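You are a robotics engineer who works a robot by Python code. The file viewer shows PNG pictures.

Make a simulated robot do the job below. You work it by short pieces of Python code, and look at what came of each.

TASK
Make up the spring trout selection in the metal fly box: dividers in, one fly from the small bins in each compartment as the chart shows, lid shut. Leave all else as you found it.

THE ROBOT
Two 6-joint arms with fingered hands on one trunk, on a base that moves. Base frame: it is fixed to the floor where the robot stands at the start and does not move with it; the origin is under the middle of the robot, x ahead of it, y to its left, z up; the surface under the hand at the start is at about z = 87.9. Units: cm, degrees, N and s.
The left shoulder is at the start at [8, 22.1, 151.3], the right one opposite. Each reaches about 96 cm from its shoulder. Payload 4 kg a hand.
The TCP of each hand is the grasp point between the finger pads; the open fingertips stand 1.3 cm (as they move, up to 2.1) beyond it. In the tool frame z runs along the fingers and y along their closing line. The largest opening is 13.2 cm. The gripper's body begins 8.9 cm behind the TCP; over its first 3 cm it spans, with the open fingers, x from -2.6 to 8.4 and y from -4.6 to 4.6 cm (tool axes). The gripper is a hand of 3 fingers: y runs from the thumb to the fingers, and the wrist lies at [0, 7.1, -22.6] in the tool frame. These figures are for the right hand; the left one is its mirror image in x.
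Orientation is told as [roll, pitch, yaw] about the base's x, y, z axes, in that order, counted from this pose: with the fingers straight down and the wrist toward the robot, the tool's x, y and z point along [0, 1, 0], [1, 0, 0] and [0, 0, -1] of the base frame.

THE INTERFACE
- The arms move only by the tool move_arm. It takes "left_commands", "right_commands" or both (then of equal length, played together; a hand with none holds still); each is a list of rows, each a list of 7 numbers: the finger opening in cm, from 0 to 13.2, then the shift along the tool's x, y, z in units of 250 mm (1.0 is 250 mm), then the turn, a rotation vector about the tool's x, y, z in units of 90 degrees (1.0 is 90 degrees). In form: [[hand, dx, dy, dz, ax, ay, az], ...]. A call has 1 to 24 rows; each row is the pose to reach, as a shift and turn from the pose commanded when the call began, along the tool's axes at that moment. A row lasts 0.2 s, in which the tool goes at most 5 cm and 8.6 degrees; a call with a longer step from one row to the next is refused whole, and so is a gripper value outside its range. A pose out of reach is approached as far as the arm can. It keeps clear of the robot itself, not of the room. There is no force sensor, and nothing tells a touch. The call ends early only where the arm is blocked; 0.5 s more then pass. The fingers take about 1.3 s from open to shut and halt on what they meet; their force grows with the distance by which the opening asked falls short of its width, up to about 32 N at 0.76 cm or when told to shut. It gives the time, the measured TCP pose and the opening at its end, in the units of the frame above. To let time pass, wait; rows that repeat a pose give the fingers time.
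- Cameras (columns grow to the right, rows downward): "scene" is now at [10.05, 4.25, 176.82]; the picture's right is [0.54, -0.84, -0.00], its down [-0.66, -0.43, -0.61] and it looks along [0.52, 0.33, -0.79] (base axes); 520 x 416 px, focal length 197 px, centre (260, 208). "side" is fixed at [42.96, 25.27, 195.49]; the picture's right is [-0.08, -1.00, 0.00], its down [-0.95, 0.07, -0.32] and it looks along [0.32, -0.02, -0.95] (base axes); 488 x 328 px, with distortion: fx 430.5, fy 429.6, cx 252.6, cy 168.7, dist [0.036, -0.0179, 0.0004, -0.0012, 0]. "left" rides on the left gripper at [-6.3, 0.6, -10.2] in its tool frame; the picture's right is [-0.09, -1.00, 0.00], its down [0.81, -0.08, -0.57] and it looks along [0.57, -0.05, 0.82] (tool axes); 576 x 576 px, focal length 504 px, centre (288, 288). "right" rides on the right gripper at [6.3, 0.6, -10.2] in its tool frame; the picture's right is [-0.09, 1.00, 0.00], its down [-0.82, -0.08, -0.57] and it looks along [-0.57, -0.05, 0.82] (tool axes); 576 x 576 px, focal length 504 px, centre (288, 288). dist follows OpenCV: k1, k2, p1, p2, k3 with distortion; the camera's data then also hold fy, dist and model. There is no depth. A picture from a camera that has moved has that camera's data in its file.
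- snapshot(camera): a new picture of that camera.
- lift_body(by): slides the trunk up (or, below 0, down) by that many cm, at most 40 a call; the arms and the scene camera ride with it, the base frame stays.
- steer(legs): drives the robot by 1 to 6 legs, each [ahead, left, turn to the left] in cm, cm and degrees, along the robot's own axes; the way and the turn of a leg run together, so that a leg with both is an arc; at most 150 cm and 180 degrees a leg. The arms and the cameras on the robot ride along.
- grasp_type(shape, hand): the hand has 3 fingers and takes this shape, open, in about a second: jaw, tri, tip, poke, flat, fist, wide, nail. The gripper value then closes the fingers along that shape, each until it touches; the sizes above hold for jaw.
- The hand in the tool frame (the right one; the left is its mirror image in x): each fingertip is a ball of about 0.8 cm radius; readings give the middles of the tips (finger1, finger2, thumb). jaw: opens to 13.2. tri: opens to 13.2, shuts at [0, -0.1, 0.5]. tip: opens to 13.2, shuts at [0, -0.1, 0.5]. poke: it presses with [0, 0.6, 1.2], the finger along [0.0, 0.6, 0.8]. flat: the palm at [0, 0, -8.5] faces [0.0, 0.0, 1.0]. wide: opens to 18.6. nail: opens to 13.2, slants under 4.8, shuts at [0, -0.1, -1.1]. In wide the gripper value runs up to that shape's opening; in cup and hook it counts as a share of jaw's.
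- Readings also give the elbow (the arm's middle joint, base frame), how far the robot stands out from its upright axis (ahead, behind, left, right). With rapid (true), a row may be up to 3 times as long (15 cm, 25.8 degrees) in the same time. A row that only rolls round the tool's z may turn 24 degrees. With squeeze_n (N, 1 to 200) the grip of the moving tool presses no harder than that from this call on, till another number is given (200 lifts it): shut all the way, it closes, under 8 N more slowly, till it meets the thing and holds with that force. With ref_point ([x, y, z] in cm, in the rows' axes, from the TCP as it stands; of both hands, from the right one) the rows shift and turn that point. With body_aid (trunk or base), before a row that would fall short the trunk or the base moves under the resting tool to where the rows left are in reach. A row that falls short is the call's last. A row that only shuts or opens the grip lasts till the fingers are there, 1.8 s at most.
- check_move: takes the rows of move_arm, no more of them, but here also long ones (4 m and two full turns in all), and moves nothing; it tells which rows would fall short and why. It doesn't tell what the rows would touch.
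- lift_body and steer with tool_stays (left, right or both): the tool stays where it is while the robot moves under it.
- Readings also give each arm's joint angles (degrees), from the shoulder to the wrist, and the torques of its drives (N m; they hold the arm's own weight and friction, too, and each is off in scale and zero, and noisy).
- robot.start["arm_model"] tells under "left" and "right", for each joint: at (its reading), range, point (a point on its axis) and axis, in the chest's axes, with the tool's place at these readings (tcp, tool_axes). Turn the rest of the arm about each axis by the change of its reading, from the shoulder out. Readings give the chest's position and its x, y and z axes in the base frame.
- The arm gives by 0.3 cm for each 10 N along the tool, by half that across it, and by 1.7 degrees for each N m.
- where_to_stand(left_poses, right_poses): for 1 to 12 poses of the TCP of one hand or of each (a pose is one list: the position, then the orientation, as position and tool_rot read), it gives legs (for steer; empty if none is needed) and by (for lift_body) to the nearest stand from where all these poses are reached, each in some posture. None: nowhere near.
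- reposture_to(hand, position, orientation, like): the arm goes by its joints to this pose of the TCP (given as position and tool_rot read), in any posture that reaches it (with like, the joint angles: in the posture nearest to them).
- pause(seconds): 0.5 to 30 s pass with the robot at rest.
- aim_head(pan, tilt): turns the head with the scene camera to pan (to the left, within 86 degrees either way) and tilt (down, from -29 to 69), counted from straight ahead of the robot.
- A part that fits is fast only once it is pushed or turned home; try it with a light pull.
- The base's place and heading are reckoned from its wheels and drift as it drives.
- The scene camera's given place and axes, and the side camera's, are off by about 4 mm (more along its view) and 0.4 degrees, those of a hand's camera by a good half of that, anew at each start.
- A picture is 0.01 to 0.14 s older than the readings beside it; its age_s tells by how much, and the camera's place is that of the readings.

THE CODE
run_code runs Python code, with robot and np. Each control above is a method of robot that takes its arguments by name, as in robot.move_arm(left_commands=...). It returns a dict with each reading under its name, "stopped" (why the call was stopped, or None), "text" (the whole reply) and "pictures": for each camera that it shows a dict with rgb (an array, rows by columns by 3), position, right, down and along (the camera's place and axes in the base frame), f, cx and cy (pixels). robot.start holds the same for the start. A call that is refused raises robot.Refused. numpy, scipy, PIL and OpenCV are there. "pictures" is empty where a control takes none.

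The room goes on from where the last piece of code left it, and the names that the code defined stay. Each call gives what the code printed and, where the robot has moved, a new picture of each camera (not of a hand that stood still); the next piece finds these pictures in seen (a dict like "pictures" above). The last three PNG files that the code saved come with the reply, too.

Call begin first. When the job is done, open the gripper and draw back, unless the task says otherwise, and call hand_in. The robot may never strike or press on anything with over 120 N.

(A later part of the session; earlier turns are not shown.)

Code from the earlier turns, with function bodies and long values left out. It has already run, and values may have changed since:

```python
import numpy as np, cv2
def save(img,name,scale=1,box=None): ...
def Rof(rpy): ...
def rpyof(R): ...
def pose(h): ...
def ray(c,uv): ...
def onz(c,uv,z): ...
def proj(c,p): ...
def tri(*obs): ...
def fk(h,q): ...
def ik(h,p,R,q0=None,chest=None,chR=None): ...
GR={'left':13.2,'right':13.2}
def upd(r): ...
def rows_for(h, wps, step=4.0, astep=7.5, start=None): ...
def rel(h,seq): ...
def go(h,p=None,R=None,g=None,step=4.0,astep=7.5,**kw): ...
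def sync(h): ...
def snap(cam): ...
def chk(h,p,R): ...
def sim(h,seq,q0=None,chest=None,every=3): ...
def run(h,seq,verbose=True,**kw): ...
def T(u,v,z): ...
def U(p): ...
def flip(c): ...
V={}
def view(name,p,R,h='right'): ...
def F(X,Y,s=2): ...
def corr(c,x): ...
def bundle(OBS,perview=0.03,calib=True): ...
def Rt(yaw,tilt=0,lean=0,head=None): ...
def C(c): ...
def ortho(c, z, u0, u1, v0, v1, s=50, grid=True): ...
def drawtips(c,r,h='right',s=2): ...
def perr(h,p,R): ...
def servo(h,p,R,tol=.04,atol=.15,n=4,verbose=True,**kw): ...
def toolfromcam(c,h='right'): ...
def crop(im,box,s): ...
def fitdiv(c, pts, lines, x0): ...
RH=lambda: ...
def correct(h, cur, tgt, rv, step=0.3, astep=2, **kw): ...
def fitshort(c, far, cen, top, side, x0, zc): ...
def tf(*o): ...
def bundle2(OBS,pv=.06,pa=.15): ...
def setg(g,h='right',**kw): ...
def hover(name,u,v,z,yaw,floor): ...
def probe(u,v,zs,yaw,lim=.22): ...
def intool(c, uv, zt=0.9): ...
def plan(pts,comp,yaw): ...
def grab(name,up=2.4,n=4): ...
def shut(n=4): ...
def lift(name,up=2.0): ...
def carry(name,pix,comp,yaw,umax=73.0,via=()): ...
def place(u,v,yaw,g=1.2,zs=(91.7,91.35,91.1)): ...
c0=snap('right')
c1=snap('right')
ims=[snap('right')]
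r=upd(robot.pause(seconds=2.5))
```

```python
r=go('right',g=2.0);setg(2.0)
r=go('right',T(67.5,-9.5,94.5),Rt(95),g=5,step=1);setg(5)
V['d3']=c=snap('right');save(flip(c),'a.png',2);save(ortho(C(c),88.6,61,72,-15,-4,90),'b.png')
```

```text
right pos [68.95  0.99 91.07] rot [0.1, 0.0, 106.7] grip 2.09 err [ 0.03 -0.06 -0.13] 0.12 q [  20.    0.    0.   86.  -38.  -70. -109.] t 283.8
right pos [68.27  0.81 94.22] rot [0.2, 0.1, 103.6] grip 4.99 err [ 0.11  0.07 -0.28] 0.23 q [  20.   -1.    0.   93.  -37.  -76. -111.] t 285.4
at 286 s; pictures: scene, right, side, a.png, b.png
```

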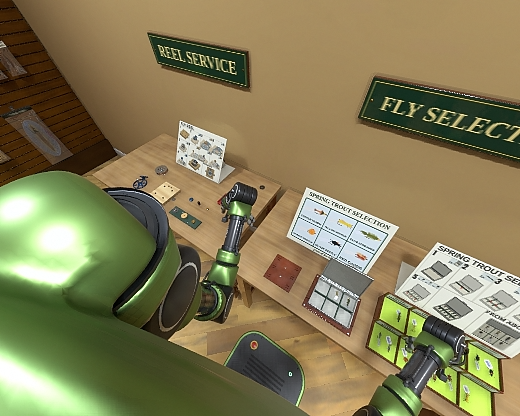

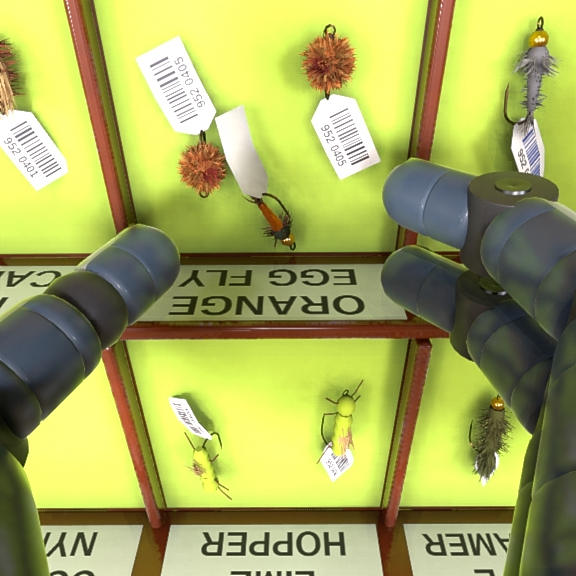

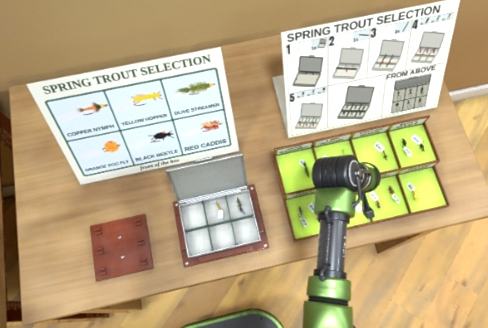

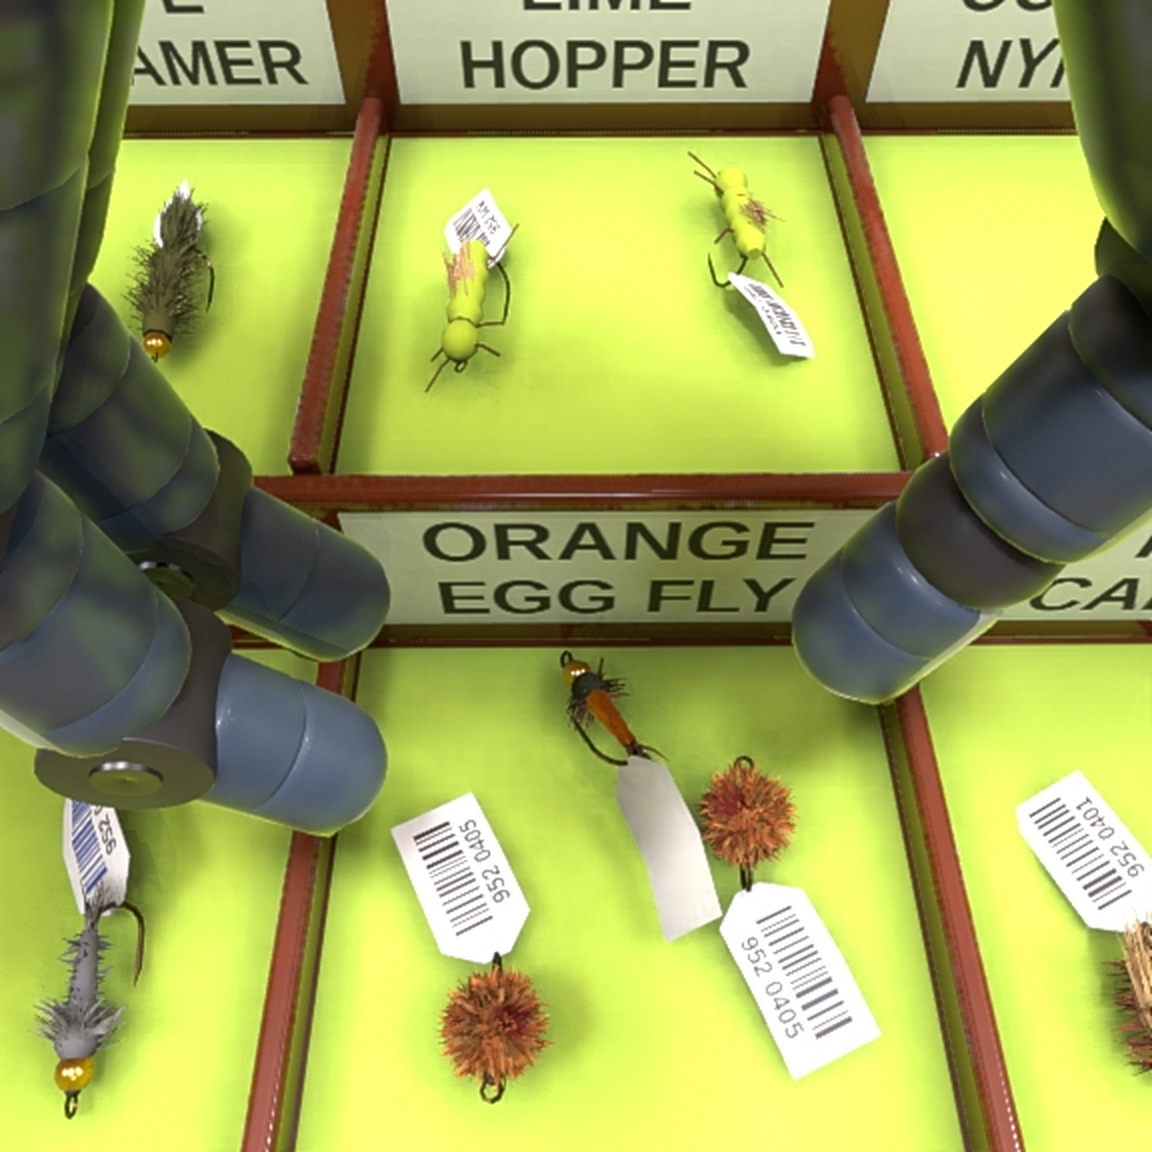

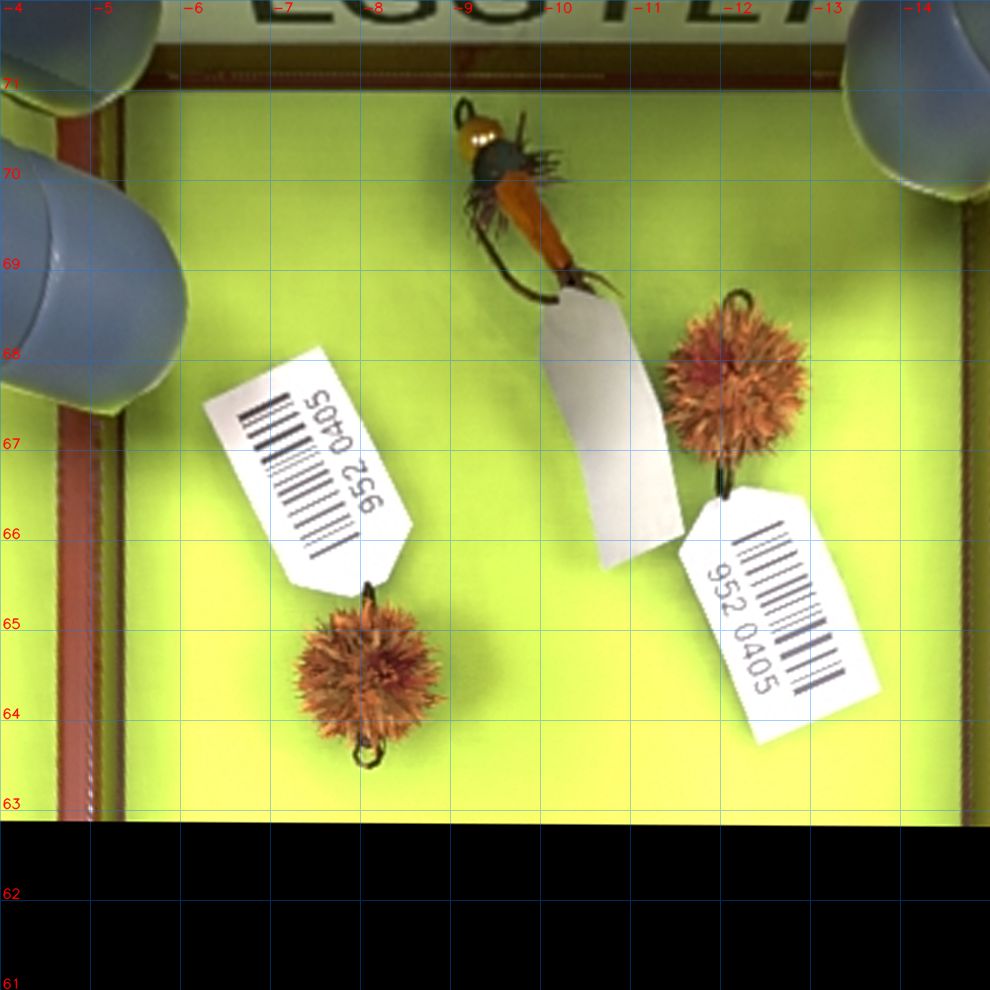

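```python
r=go('right',T(65.5,-12,96),Rt(90))
r=upd(robot.grasp_type(shape='poke',hand='right'));print(r['right_fingertips'],r['right_grip_width'],r['right_shape'])
V['p0']=c=snap('right');save(drawtips(c,r,s=1.5),'a.png')
```

```text
right pos [66.74 -1.98 95.7 ] rot [-0.1, -0.2, 98.6] grip 5.0 err [ 0.18  0.06 -0.3 ] 0.23 q [  25.   -2.    0.   96.  -36.  -78. -112.] t 286.5
[[1.15, 1.18, -2.01], [-1.25, 1.19, -2.01], [0.04, 2.47, -1.1]] 0.01 poke
at 288 s; pictures: scene, right, side, a.png
```

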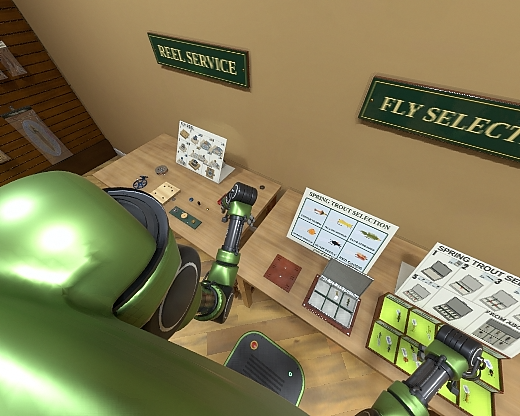

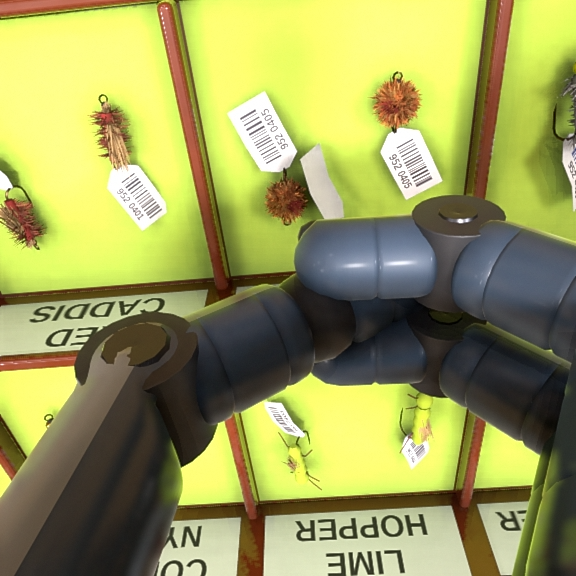

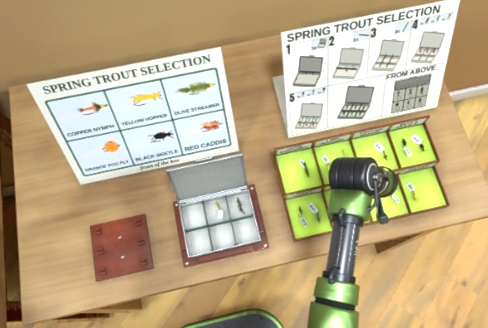

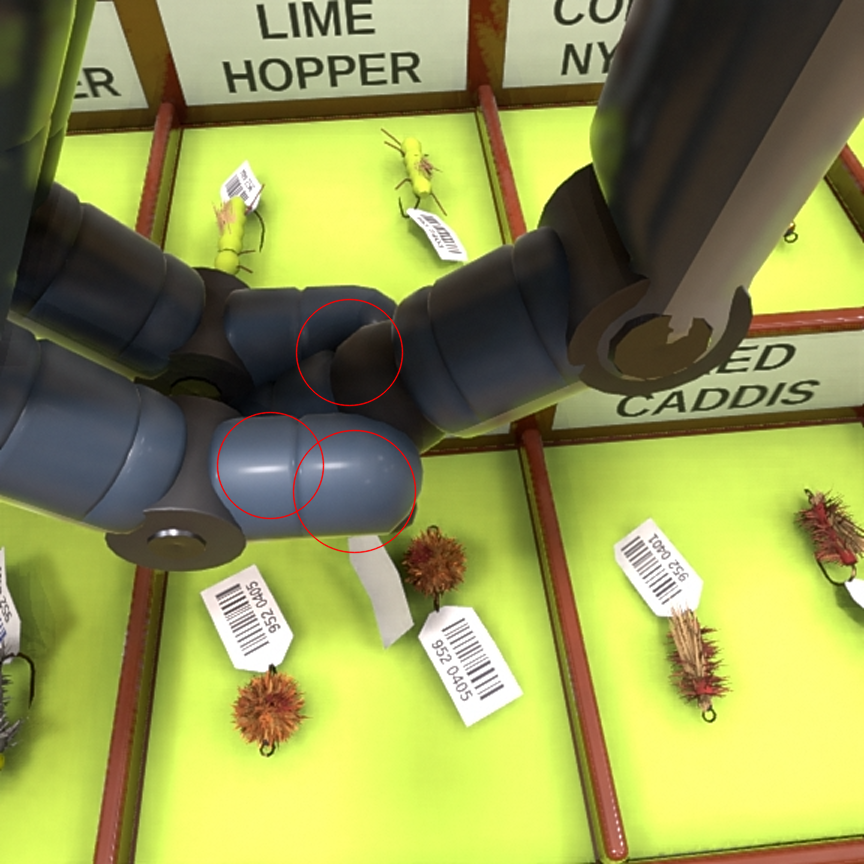

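```python
r=upd(robot.pause(seconds=1.5));print(r['right_fingertips'],r['right_grip_width'])
r=go('right',g=13.2);r=upd(robot.pause(seconds=1.0));print(r['right_fingertips'],r['right_grip_width'])
V['p0']=c=snap('right');save(drawtips(c,r,s=1.5),'a.png')
```

```text
[[1.23, 1.24, -2.09], [-1.18, 1.28, -2.06], [-0.01, 2.55, -1.26]] 0.01
right pos [66.72 -1.97 95.72] rot [0.0, -0.1, 98.6] grip 0.01 err [ 0.16  0.07 -0.28] 0.1 q [  25.   -2.    0.   96.  -36.  -78. -112.] t 289.9
[[1.23, 1.24, -2.09], [-1.18, 1.28, -2.06], [-0.01, 2.55, -1.26]] 0.01
at 291 s; pictures: scene, side, a.png
```

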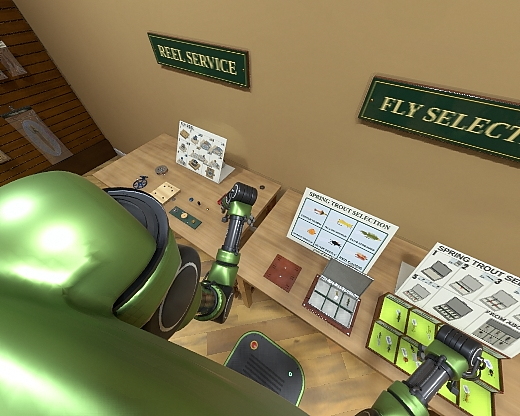

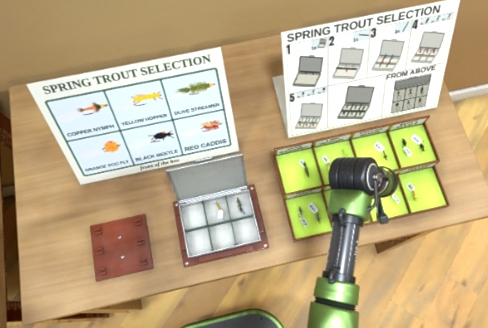

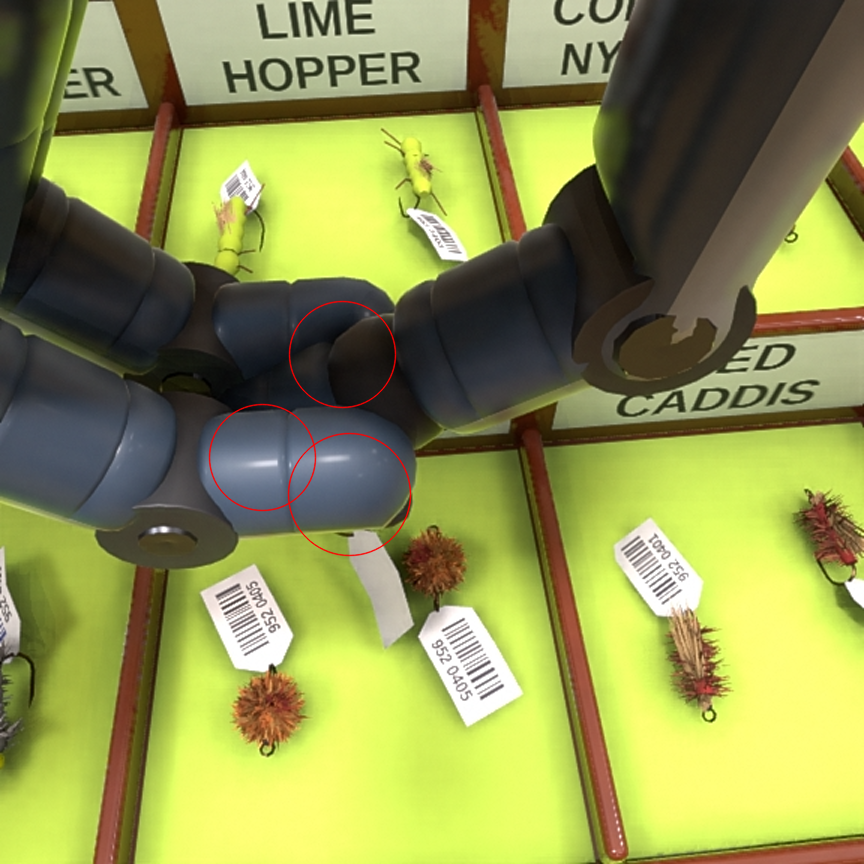

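```python
r=upd(robot.grasp_type(shape='jaw',hand='right'));GR['right']=13.2
r=go('right',g=9,squeeze_n=5);setg(9);r=upd(robot.pause(seconds=.5));print(r['right_fingertips'])
TH=np.array(r['right_fingertips'][2]);RL=Rt(90,0,12)
def tipto(u,v,z,R,tip,**kw): return go('right',T(u,v,z)-R@tip,R,**kw)
r=tipto(65.0,-12.75,93,RL,TH,step=2)
r=tipto(65.0,-12.75,90.4,RL,TH,step=.8)
p,R=pose('right');print([U(p+R@np.array(t_)) for t_ in r['right_fingertips']])
V['p1']=c=snap('right');im=ortho(C(c),88.4,61,72,-17,-4,80);w=U(p+R@TH);cv2.circle(im,(int((-4-w[1])*80),int((72-w[0])*80)),68,(255,0,0),1,cv2.LINE_AA);save(im,'a.png')
```

```text
right pos [66.72 -1.97 95.72] rot [0.0, -0.1, 98.6] grip 9.04 err [ 0.16  0.07 -0.28] 0.1 q [  25.   -2.    0.   96.  -36.  -78. -112.] t 293.6
[[1.22, 5.32, 0.51], [-1.21, 5.25, 0.51], [-0.06, -5.47, 0.37]]
right pos [65.42  2.43 94.22] rot [-0.1, -11.8, 98.7] grip 9.03 err [ 0.09  0.08 -0.28] 0.23 q [  26.   -2.    0.   96.  -25.  -82. -114.] t 295.5
right pos [65.21  2.43 91.75] rot [-0.1, -11.9, 98.7] grip 9.03 err [-0.12  0.08 -0.15] 0.15 q [  26.   -2.    0.   91.  -26.  -78. -112.] t 296.8
[array([63.61, -2.07, 92.35]), array([66.04, -2.14, 92.34]), array([ 64.9 , -12.66,  90.26])]
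at 297 s; pictures: scene, right, side, a.png
```

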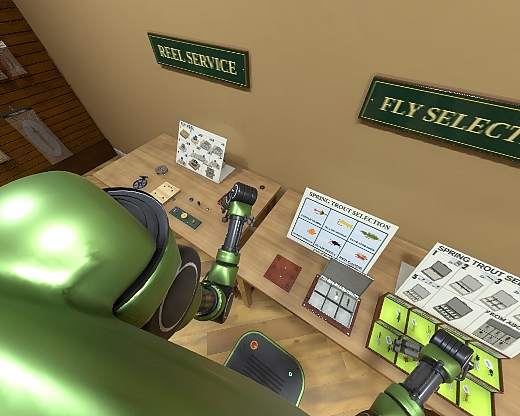

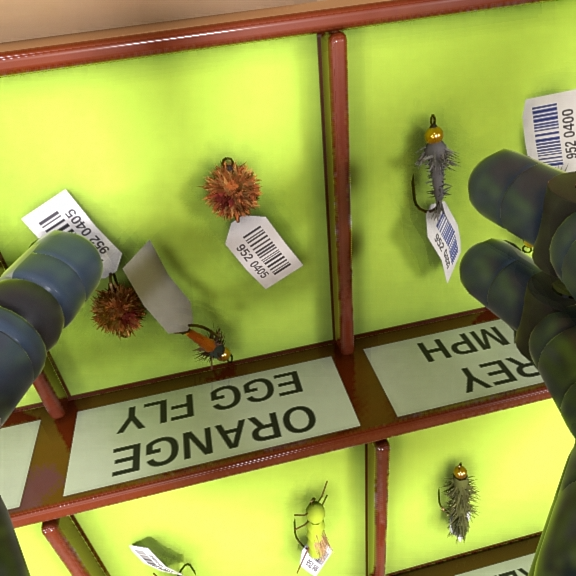

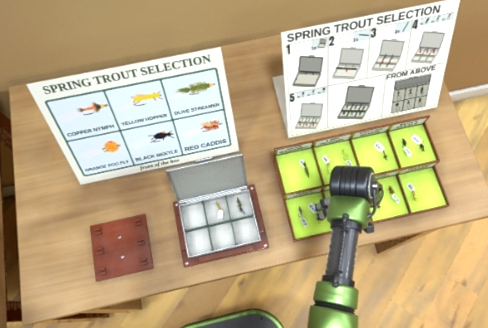

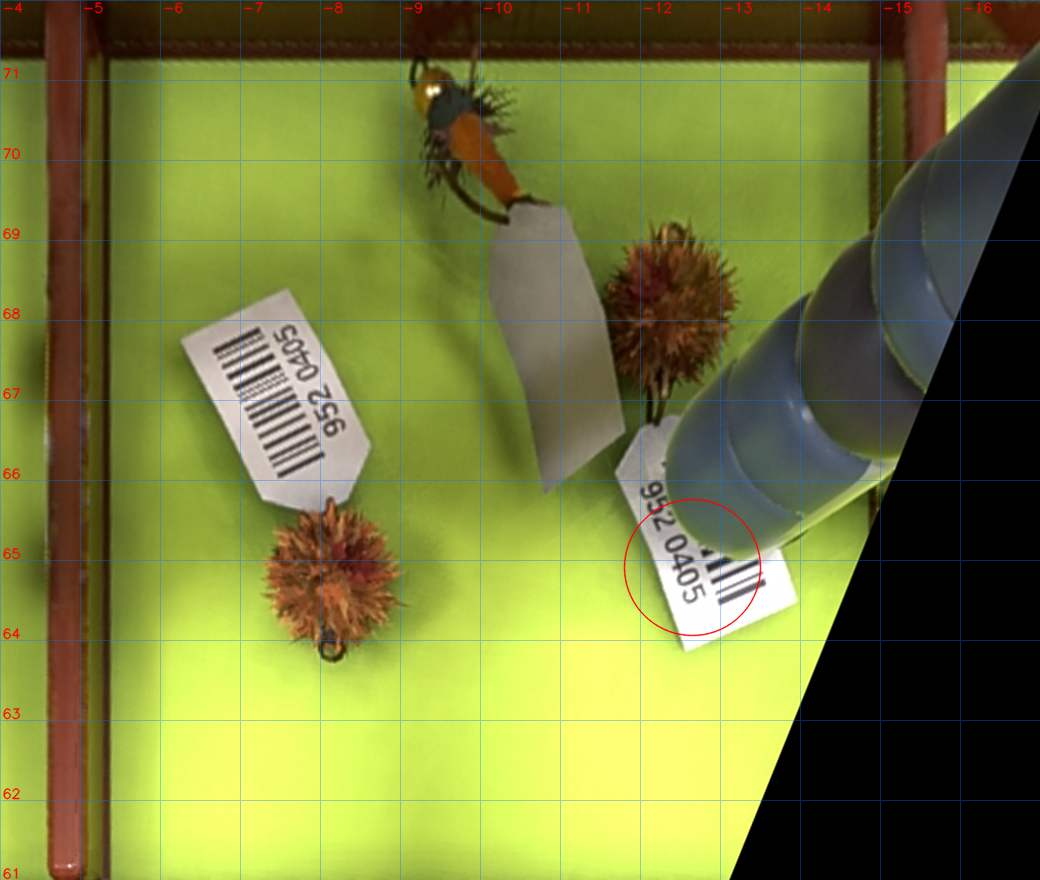

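```python
for z in (89.6,89.35,89.15,89.0):
    r=tipto(65.1,-12.7,z,RL,TH,step=.3,verbose=False);p,R=pose('right');w=U(p+R@np.array(r['right_fingertips'][2]));print(z,w,r['right_fingertips'][2],r['right_joint torques'])
    if w[2]-z>.12:break
c1=snap('right')
r=tipto(64.1,-12.85,z,RL,TH,step=.25);c2=snap('right')
save(np.hstack([flip(c1),flip(c2)]),'a.png')
```

```text
89.6 [ 65.18 -12.77  89.58] [-0.06, -5.47, 0.37] [-3.08, 8.43, 1.78, 8.68, 0.08, 0.71, 0.41]
89.35 [ 65.3  -12.83  89.58] [-0.06, -5.47, 0.37] [-2.51, 6.16, 1.87, 7.0, 0.49, 0.54, 0.46]
right pos [64.69  2.14 90.95] rot [-0.3, -11.5, 99.0] grip 9.05 err [0.24 0.02 0.1 ] 0.66 q [  26.   -3.    0.   91.  -26.  -76. -112.] t 299.7
at 300 s; pictures: scene, right, side, a.png
```

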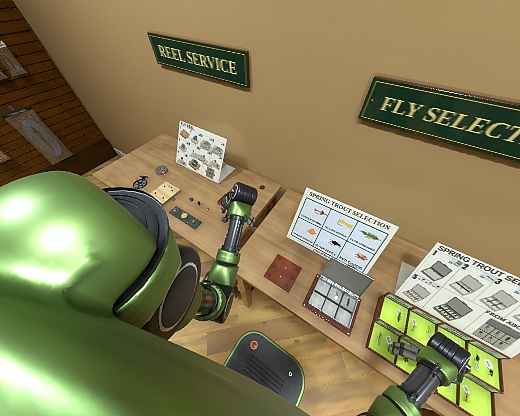

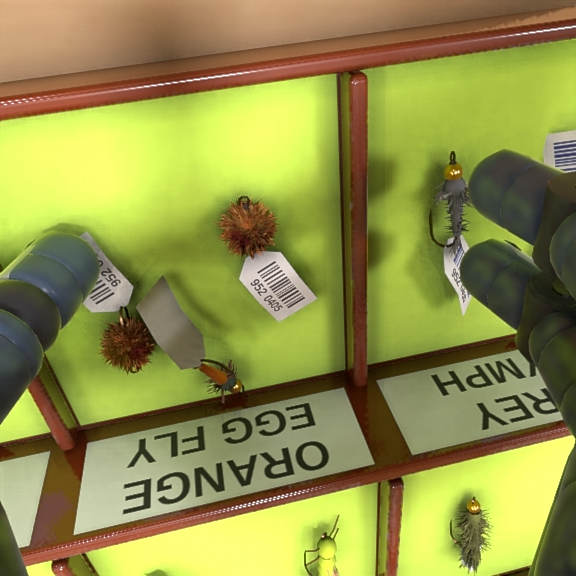

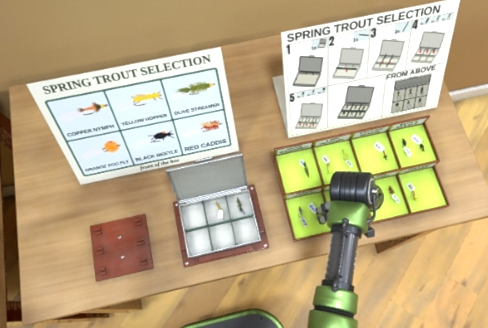

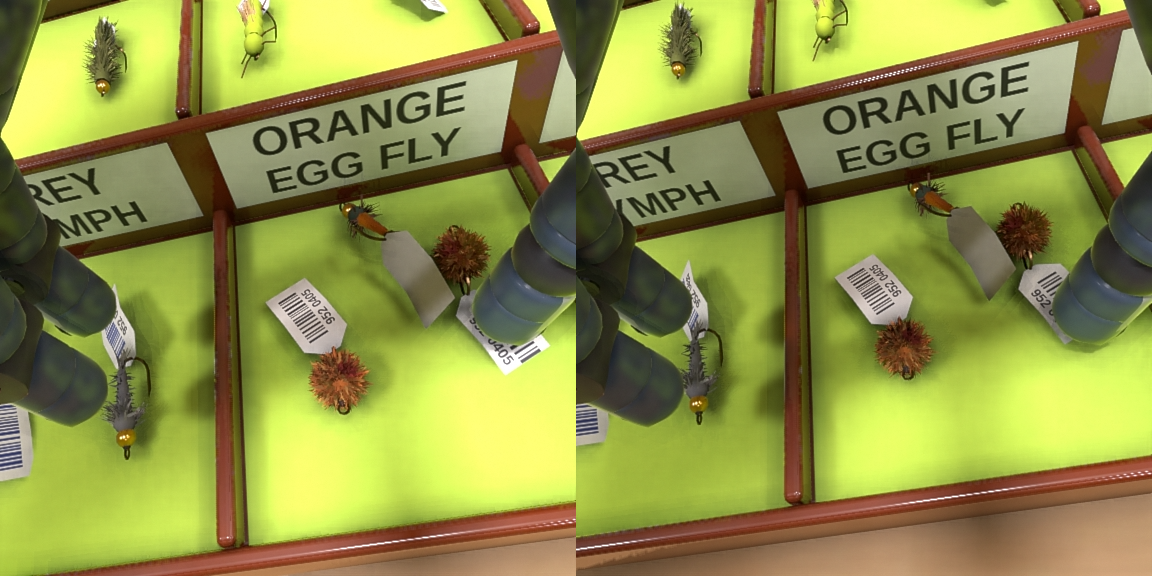

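```python
r=tipto(64.3,-12.7,90.2,RL,TH,step=.5,verbose=False)
r=tipto(65.4,-12.45,90.1,RL,TH,step=.5,verbose=False)
for z in (89.6,89.3,89.05):
    r=tipto(65.4,-12.45,z,RL,TH,step=.3,verbose=False);p,R=pose('right');w=U(p+R@np.array(r['right_fingertips'][2]));print(z,w,r['right_fingertips'][2],r['right_joint torques'])
c1=snap('right')
r=tipto(64.4,-12.6,89.1,RL,TH,step=.25);c2=snap('right')
save(np.hstack([crop(flip(c),(330,180,576,420),2.6) for c in (c1,c2)]),'a.png')
```

```text
89.6 [ 65.53 -12.36  89.49] [0.01, -5.36, 0.41] [-2.84, 6.8, 1.62, 7.96, 0.27, 0.38, 0.52]
89.3 [ 65.29 -12.53  89.58] [0.01, -5.36, 0.41] [-2.81, 6.45, 2.52, 6.31, 0.58, 0.45, 0.45]
89.05 [ 65.41 -12.36  89.5 ] [0.0, -5.32, 0.44] [-3.3, 5.84, 2.5, 4.35, 1.32, 0.61, 0.63]
right pos [65.05  2.39 90.86] rot [-0.4, -10.8, 98.9] grip 9.16 err [ 0.34 -0.02  0.26] 1.28 q [  25.   -3.    0.   90.  -27.  -76. -111.] t 305.3
at 305 s; pictures: scene, right, side, a.png
```

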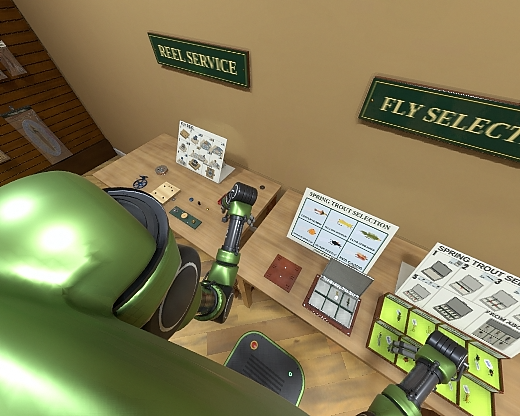

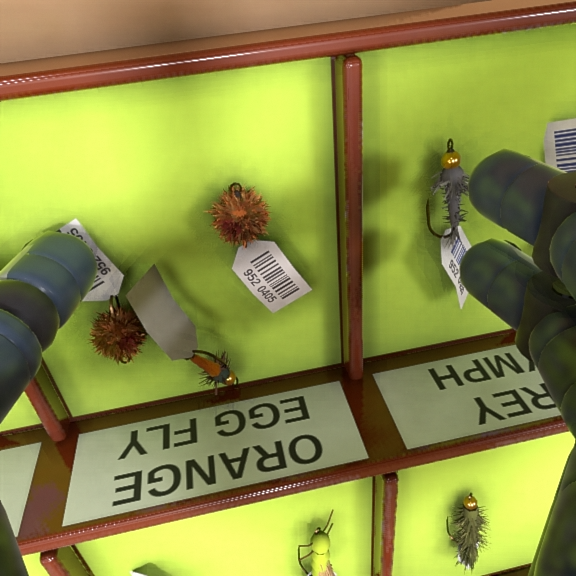

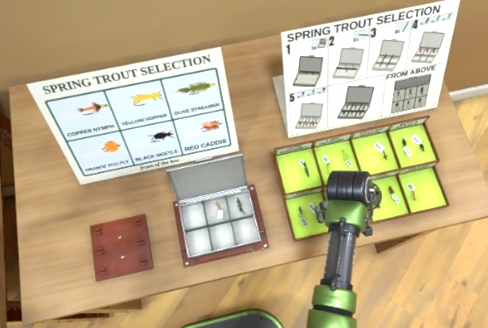

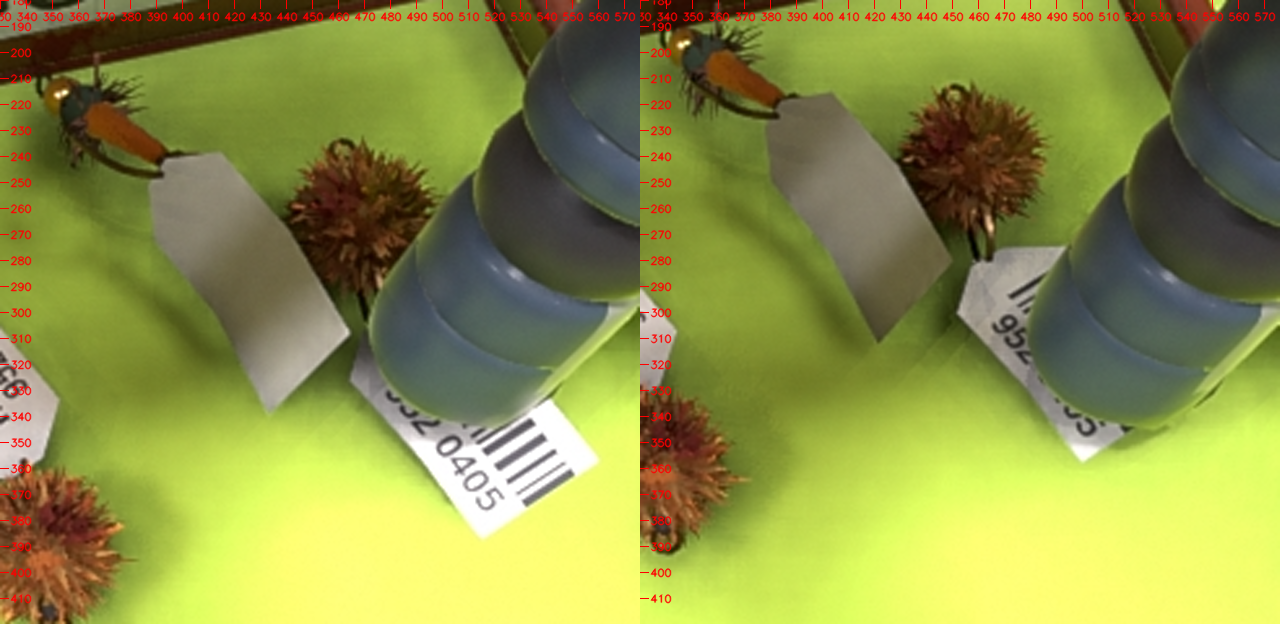

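```python
r=tipto(64.4,-12.6,92,RL,TH,step=.6,verbose=False)
view('d4',T(65,-7,95),Rt(75))
view('d5',T(67,-12,95),Rt(125))
def zoomat(name,p,half=85,s=6):
    uv=576-proj(C(V[name]),T(*p));x0,y0=int(uv[0]-half),int(uv[1]-half);x0=max(0,min(576-2*half,x0));y0=max(0,min(576-2*half,y0))
    return crop(flip(V[name]),(x0,y0,x0+2*half,y0+2*half),s)
save(zoomat('d4',(68,-10.8,88.7)),'a.png');save(zoomat('d5',(68,-10.8,88.7)),'b.png')
```

```text
right pos [65.48  2.88 94.83] rot [0.0, 0.2, 83.7] grip 8.94 err [ 0.17  0.05 -0.17] 0.21 q [ 17.  -2.   0.  95. -40. -91. -93.] t 308.2
right pos [68.14 -2.05 94.78] rot [0.1, -0.2, 133.8] grip 8.94 err [ 0.1  -0.24 -0.22] 0.28 q [  29.   -4.    0.   97.  -20.  -58. -148.] t 310.7
at 311 s; pictures: scene, right, side, a.png, b.png
```

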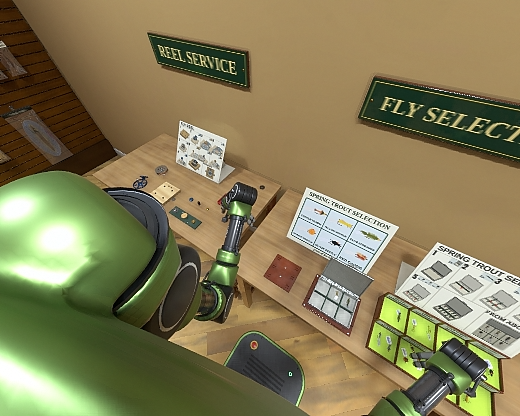

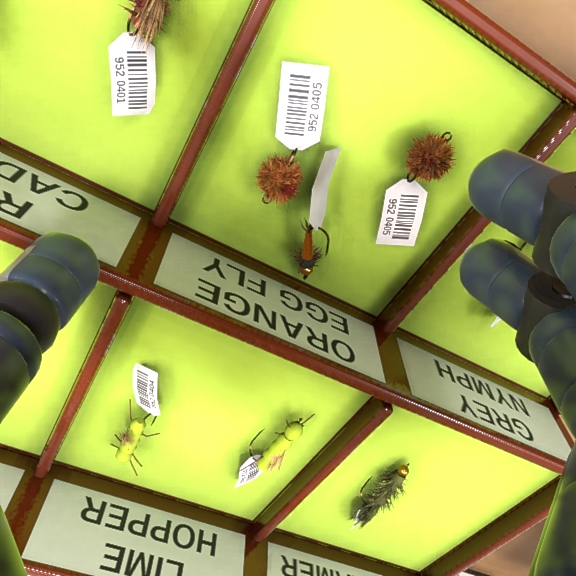

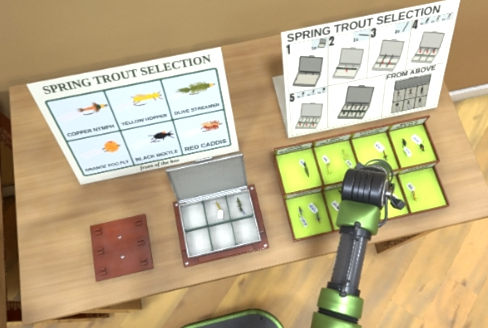

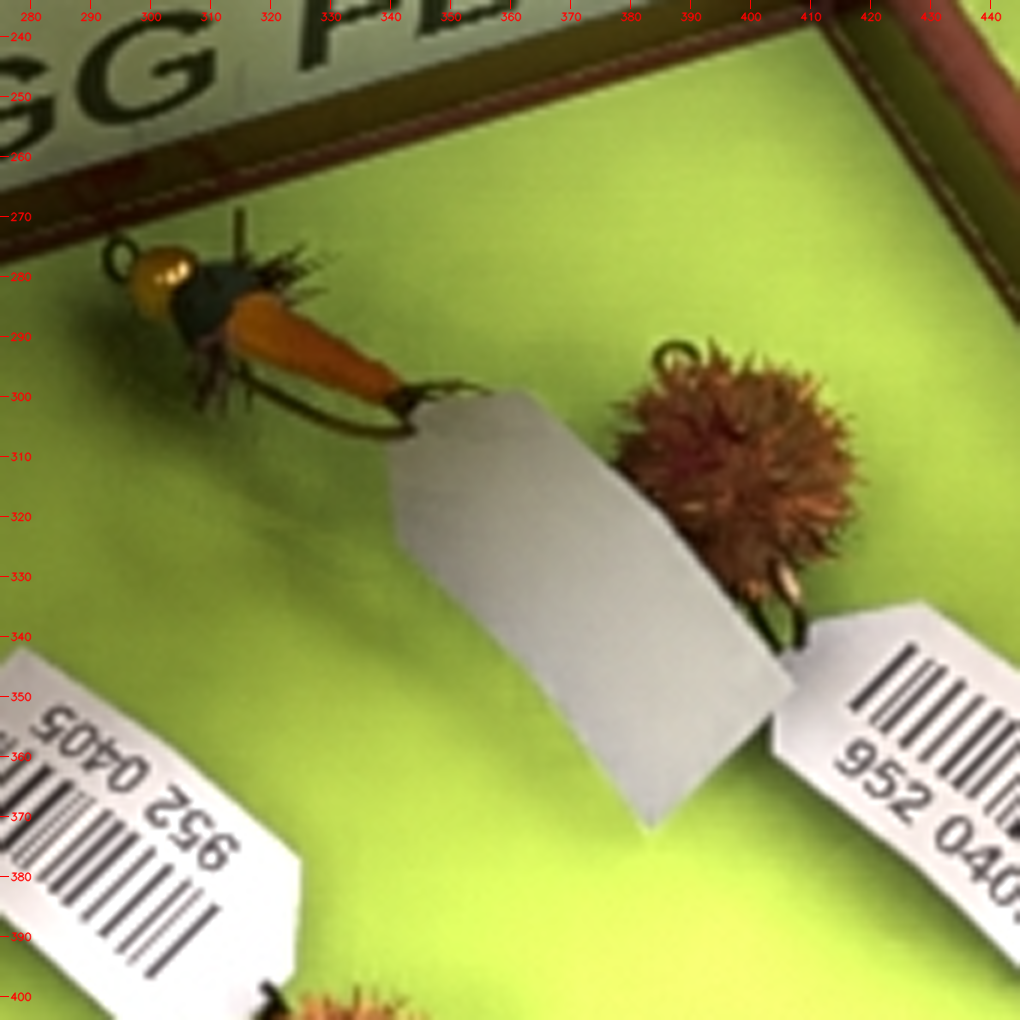

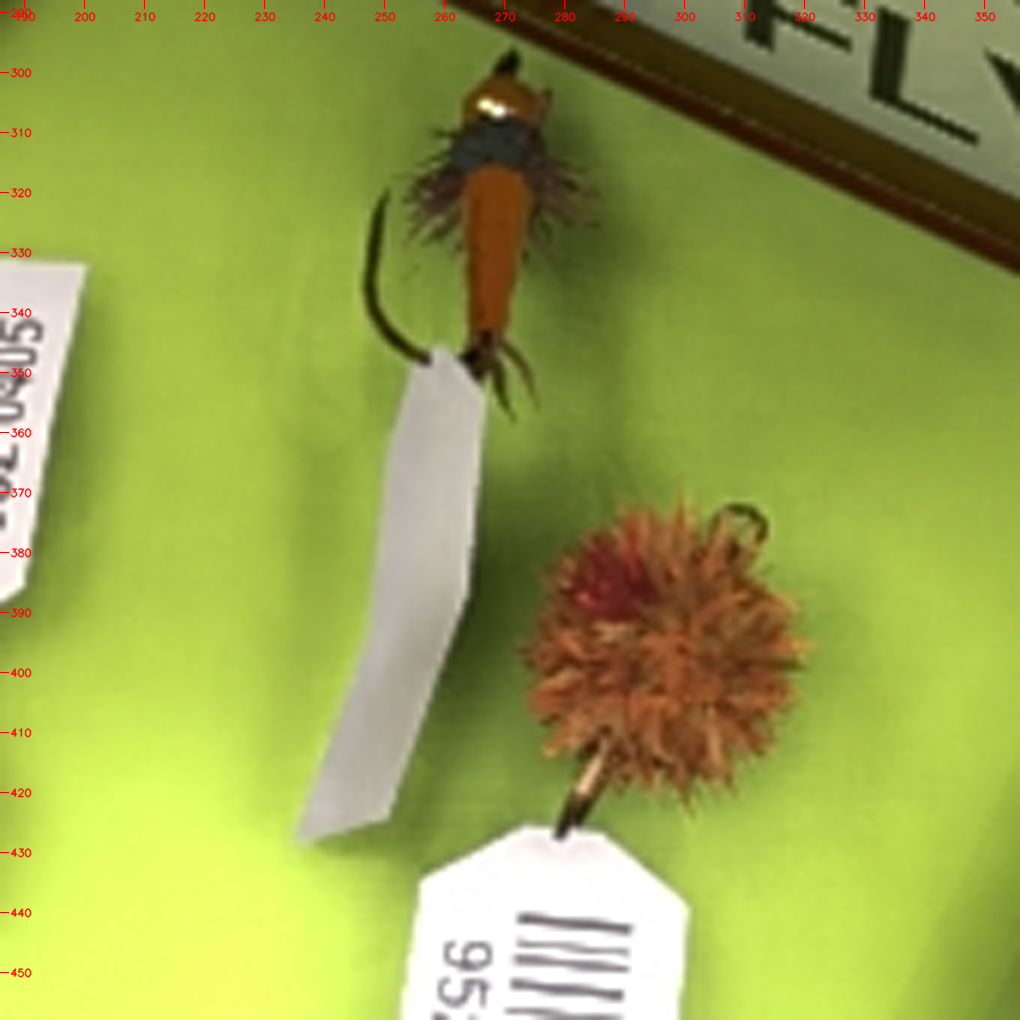

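```python
d={'bead':((302.3,281.5),(269.5,306)),'tail':((342,300),(266.7,344.5)),'neckL':((341.5,323.5),(250.8,361)),'neckR':((362.5,299.3),(267,353.5)),'midR':((385.5,320),(263.8,388)),'endL':((383.3,372.5),(235,429)),'endR':((407.5,348.3),(250.5,424.3)),'egg':((397.5,312),(296.7,396.5)),'hookpt':((315,295.5),(250,320))}
for n,(a,b) in d.items():
    p,e=tri((C(V['d4']),F(*a,s=1)),(C(V['d5']),F(*b,s=1)));print(n,U(p),e)
```

```text
bead [70.34 -9.3  88.88] [0.5, 0.5]
tail [ 68.63 -10.24  89.41] [1.1, 1.1]
neckL [67.96 -9.96 88.95] [0.4, 0.4]
neckR [ 67.97 -10.68  90.18] [0.5, 0.6]
midR [ 66.98 -11.16  89.94] [1.4, 1.5]
endL [ 65.74 -10.7   88.47] [1.1, 1.2]
endR [ 65.76 -11.41  89.82] [1.0, 1.1]
egg [ 67.54 -12.08  89.16] [1.1, 1.3]
hookpt [69.05 -9.29 89.67] [0.4, 0.5]
at 311 s; pictures: none, as the robot has not moved
```

```python
r=go('right',T(68.0,-10.05,95),Rt(95),g=2.0);setg(2.0)
r=go('right',T(68.95,-10.0,94),Rt(95),step=1)
r=go('right',T(68.95,-10.0,91),Rt(95),step=.8)
r=probe(68.95,-10.0,[90.4,90.05,89.8],95,lim=.1)
V['e1']=c=snap('right');save(crop(flip(c),(130,220,480,576),2.8),'a.png');print(r['right_fingertips'])
```

```text
right pos [68.93  0.19 94.98] rot [-0.1, -0.2, 103.9] grip 2.52 err [ 0.19 -0.08 -0.02] 0.35 q [  21.   -0.    0.   93.  -36.  -76. -112.] t 312.6
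right pos [69.79  0.55 93.87] rot [0.0, -0.2, 103.9] grip 1.88 err [ 0.12  0.09 -0.13] 0.34 q [  20.    1.    0.   90.  -37.  -75. -110.] t 314.4
right pos [69.78  0.44 90.88] rot [0.0, -0.2, 103.9] grip 1.88 err [ 0.11 -0.02 -0.12] 0.34 q [  20.    2.    0.   84.  -38.  -71. -107.] t 315.7
90.4 [69.   -9.93 90.24] [-3.41, 9.34, 2.06, 9.32, -0.16, 0.64, 0.39] [0.48, 0.51, 0.41]
90.05 [ 69.12 -10.02  89.93] [-3.33, 10.38, 1.84, 8.6, -0.22, 0.63, 0.44] [0.48, 0.51, 0.41]
89.8 [ 69.05 -10.07  89.78] [-2.55, 9.18, 1.66, 9.99, 0.03, 0.48, 0.33] [0.48, 0.51, 0.41]
[[1.14, 1.84, 0.48], [-1.23, 1.77, 0.51], [0.03, -1.92, 0.41]]
at 318 s; pictures: scene, right, side, a.png
```

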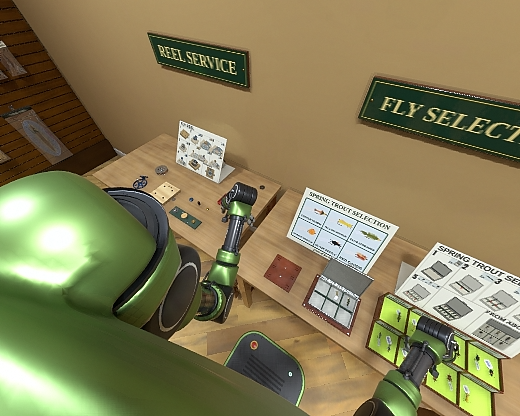

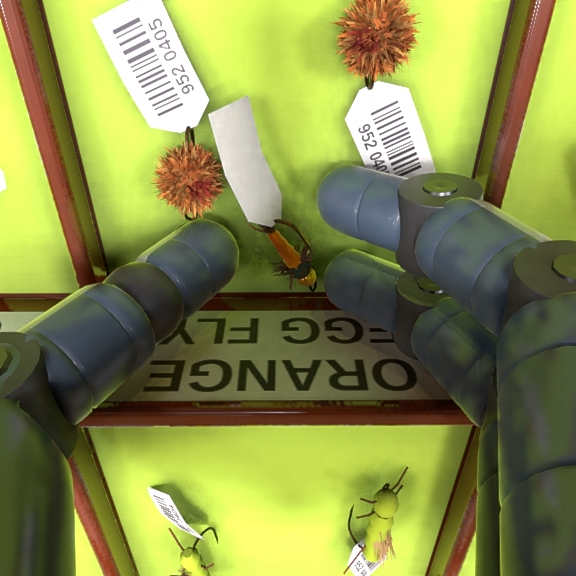

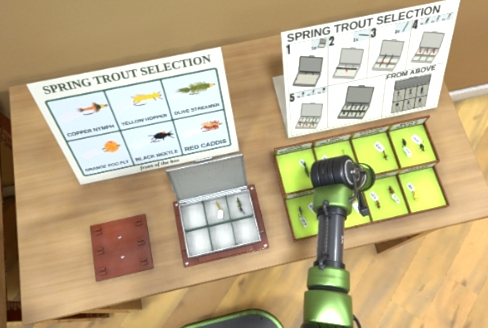

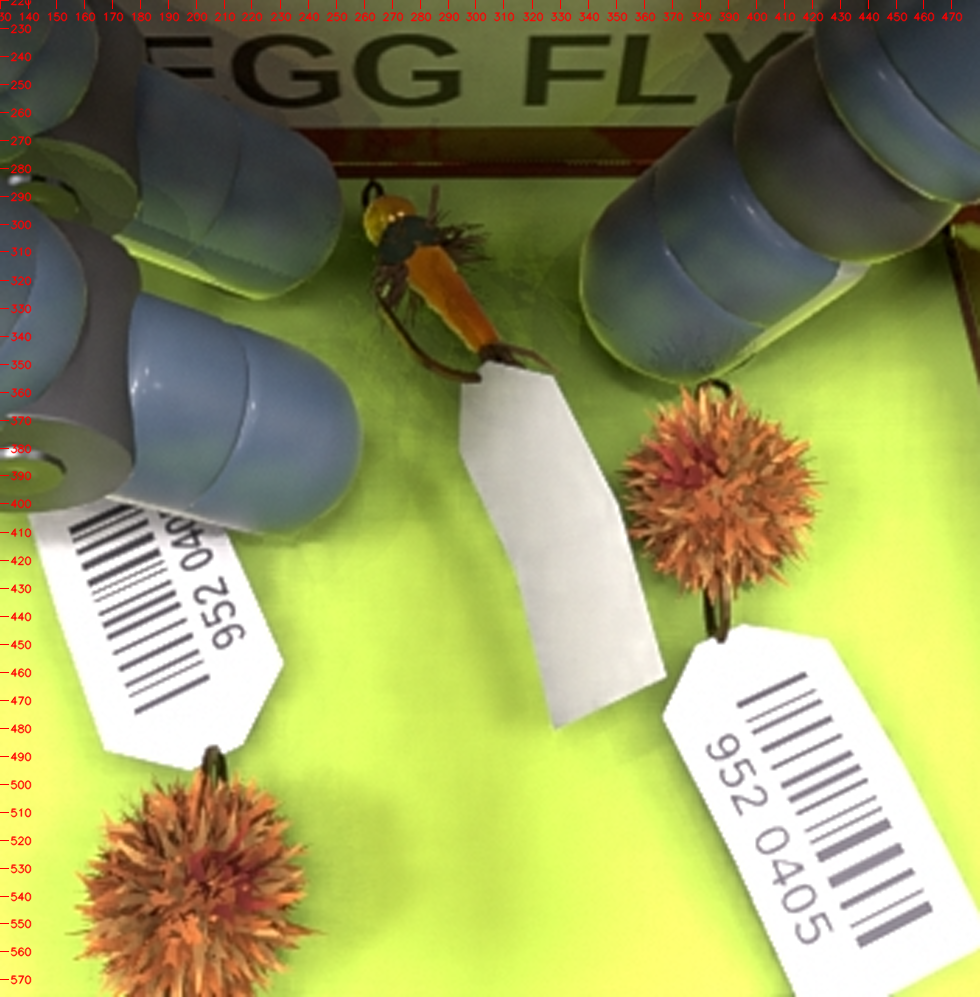

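```python
r=go('right',T(68.1,-10.3,89.85),Rt(95),g=1.6,step=.2);c1=snap('right')
r=go('right',T(67.3,-10.6,89.85),Rt(95),step=.2);V['e2']=c2=snap('right');print(r['right_fingertips'])
save(np.hstack([crop(flip(c),(150,220,460,576),2.2) for c in (c1,c2)]),'a.png')
```

```text
right pos [68.85  0.09 89.67] rot [-0.1, -0.1, 103.9] grip 1.53 err [-0.02  0.05 -0.18] 0.3 q [  21.    1.    0.   82.  -38.  -68. -107.] t 319.2
right pos [68.3  -0.37 89.72] rot [-0.1, -0.1, 103.9] grip 1.61 err [ 0.17  0.01 -0.13] 0.3 q [  22.    0.    0.   84.  -38.  -68. -108.] t 320.6
[[1.27, 1.61, 0.55], [-1.18, 1.52, 0.46], [0.02, -1.87, 0.38]]
at 321 s; pictures: scene, right, side, a.png
```

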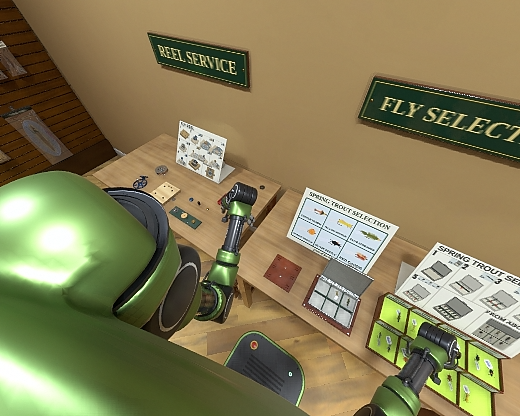

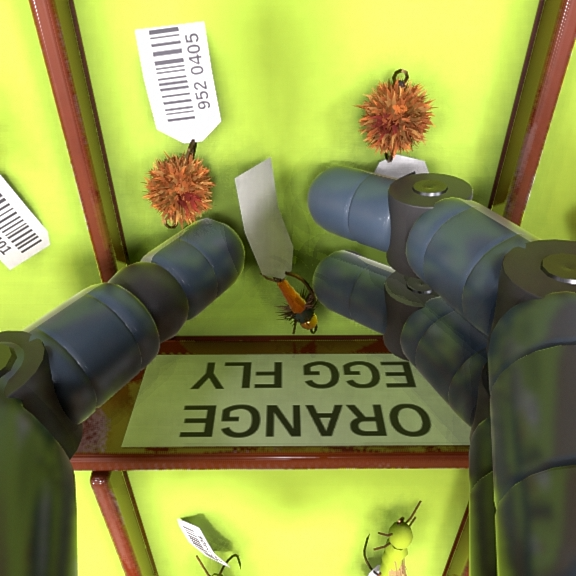

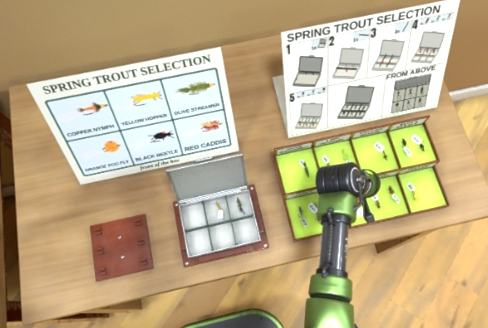

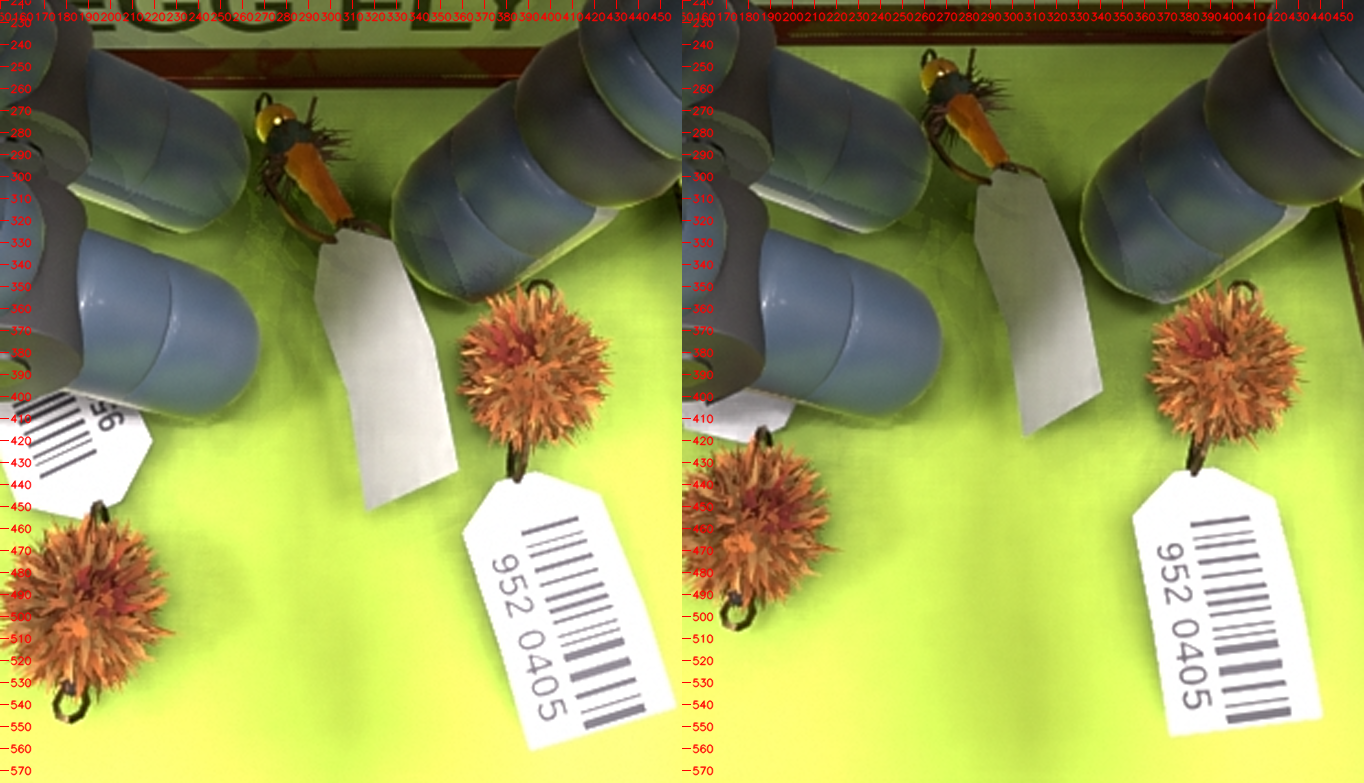

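```python
r=go('right',T(67.3,-10.68,89.75),Rt(95),step=.2)
shut(4)
c1=snap('right');save(crop(flip(c1),(200,230,440,480),4),'a.png')
```

```text
right pos [68.22 -0.37 89.54] rot [0.0, -0.1, 103.9] grip 1.61 err [ 0.08  0.09 -0.21] 0.29 q [  22.    0.    0.   84.  -38.  -68. -108.] t 321.1
[[1.21, 0.64, 0.5], [-1.17, 0.76, 0.45], [-0.03, -1.02, 0.31]] 0.13
[[1.21, 0.64, 0.5], [-1.17, 0.76, 0.45], [-0.03, -1.02, 0.31]] 0.13
at 323 s; pictures: scene, right, side, a.png
```

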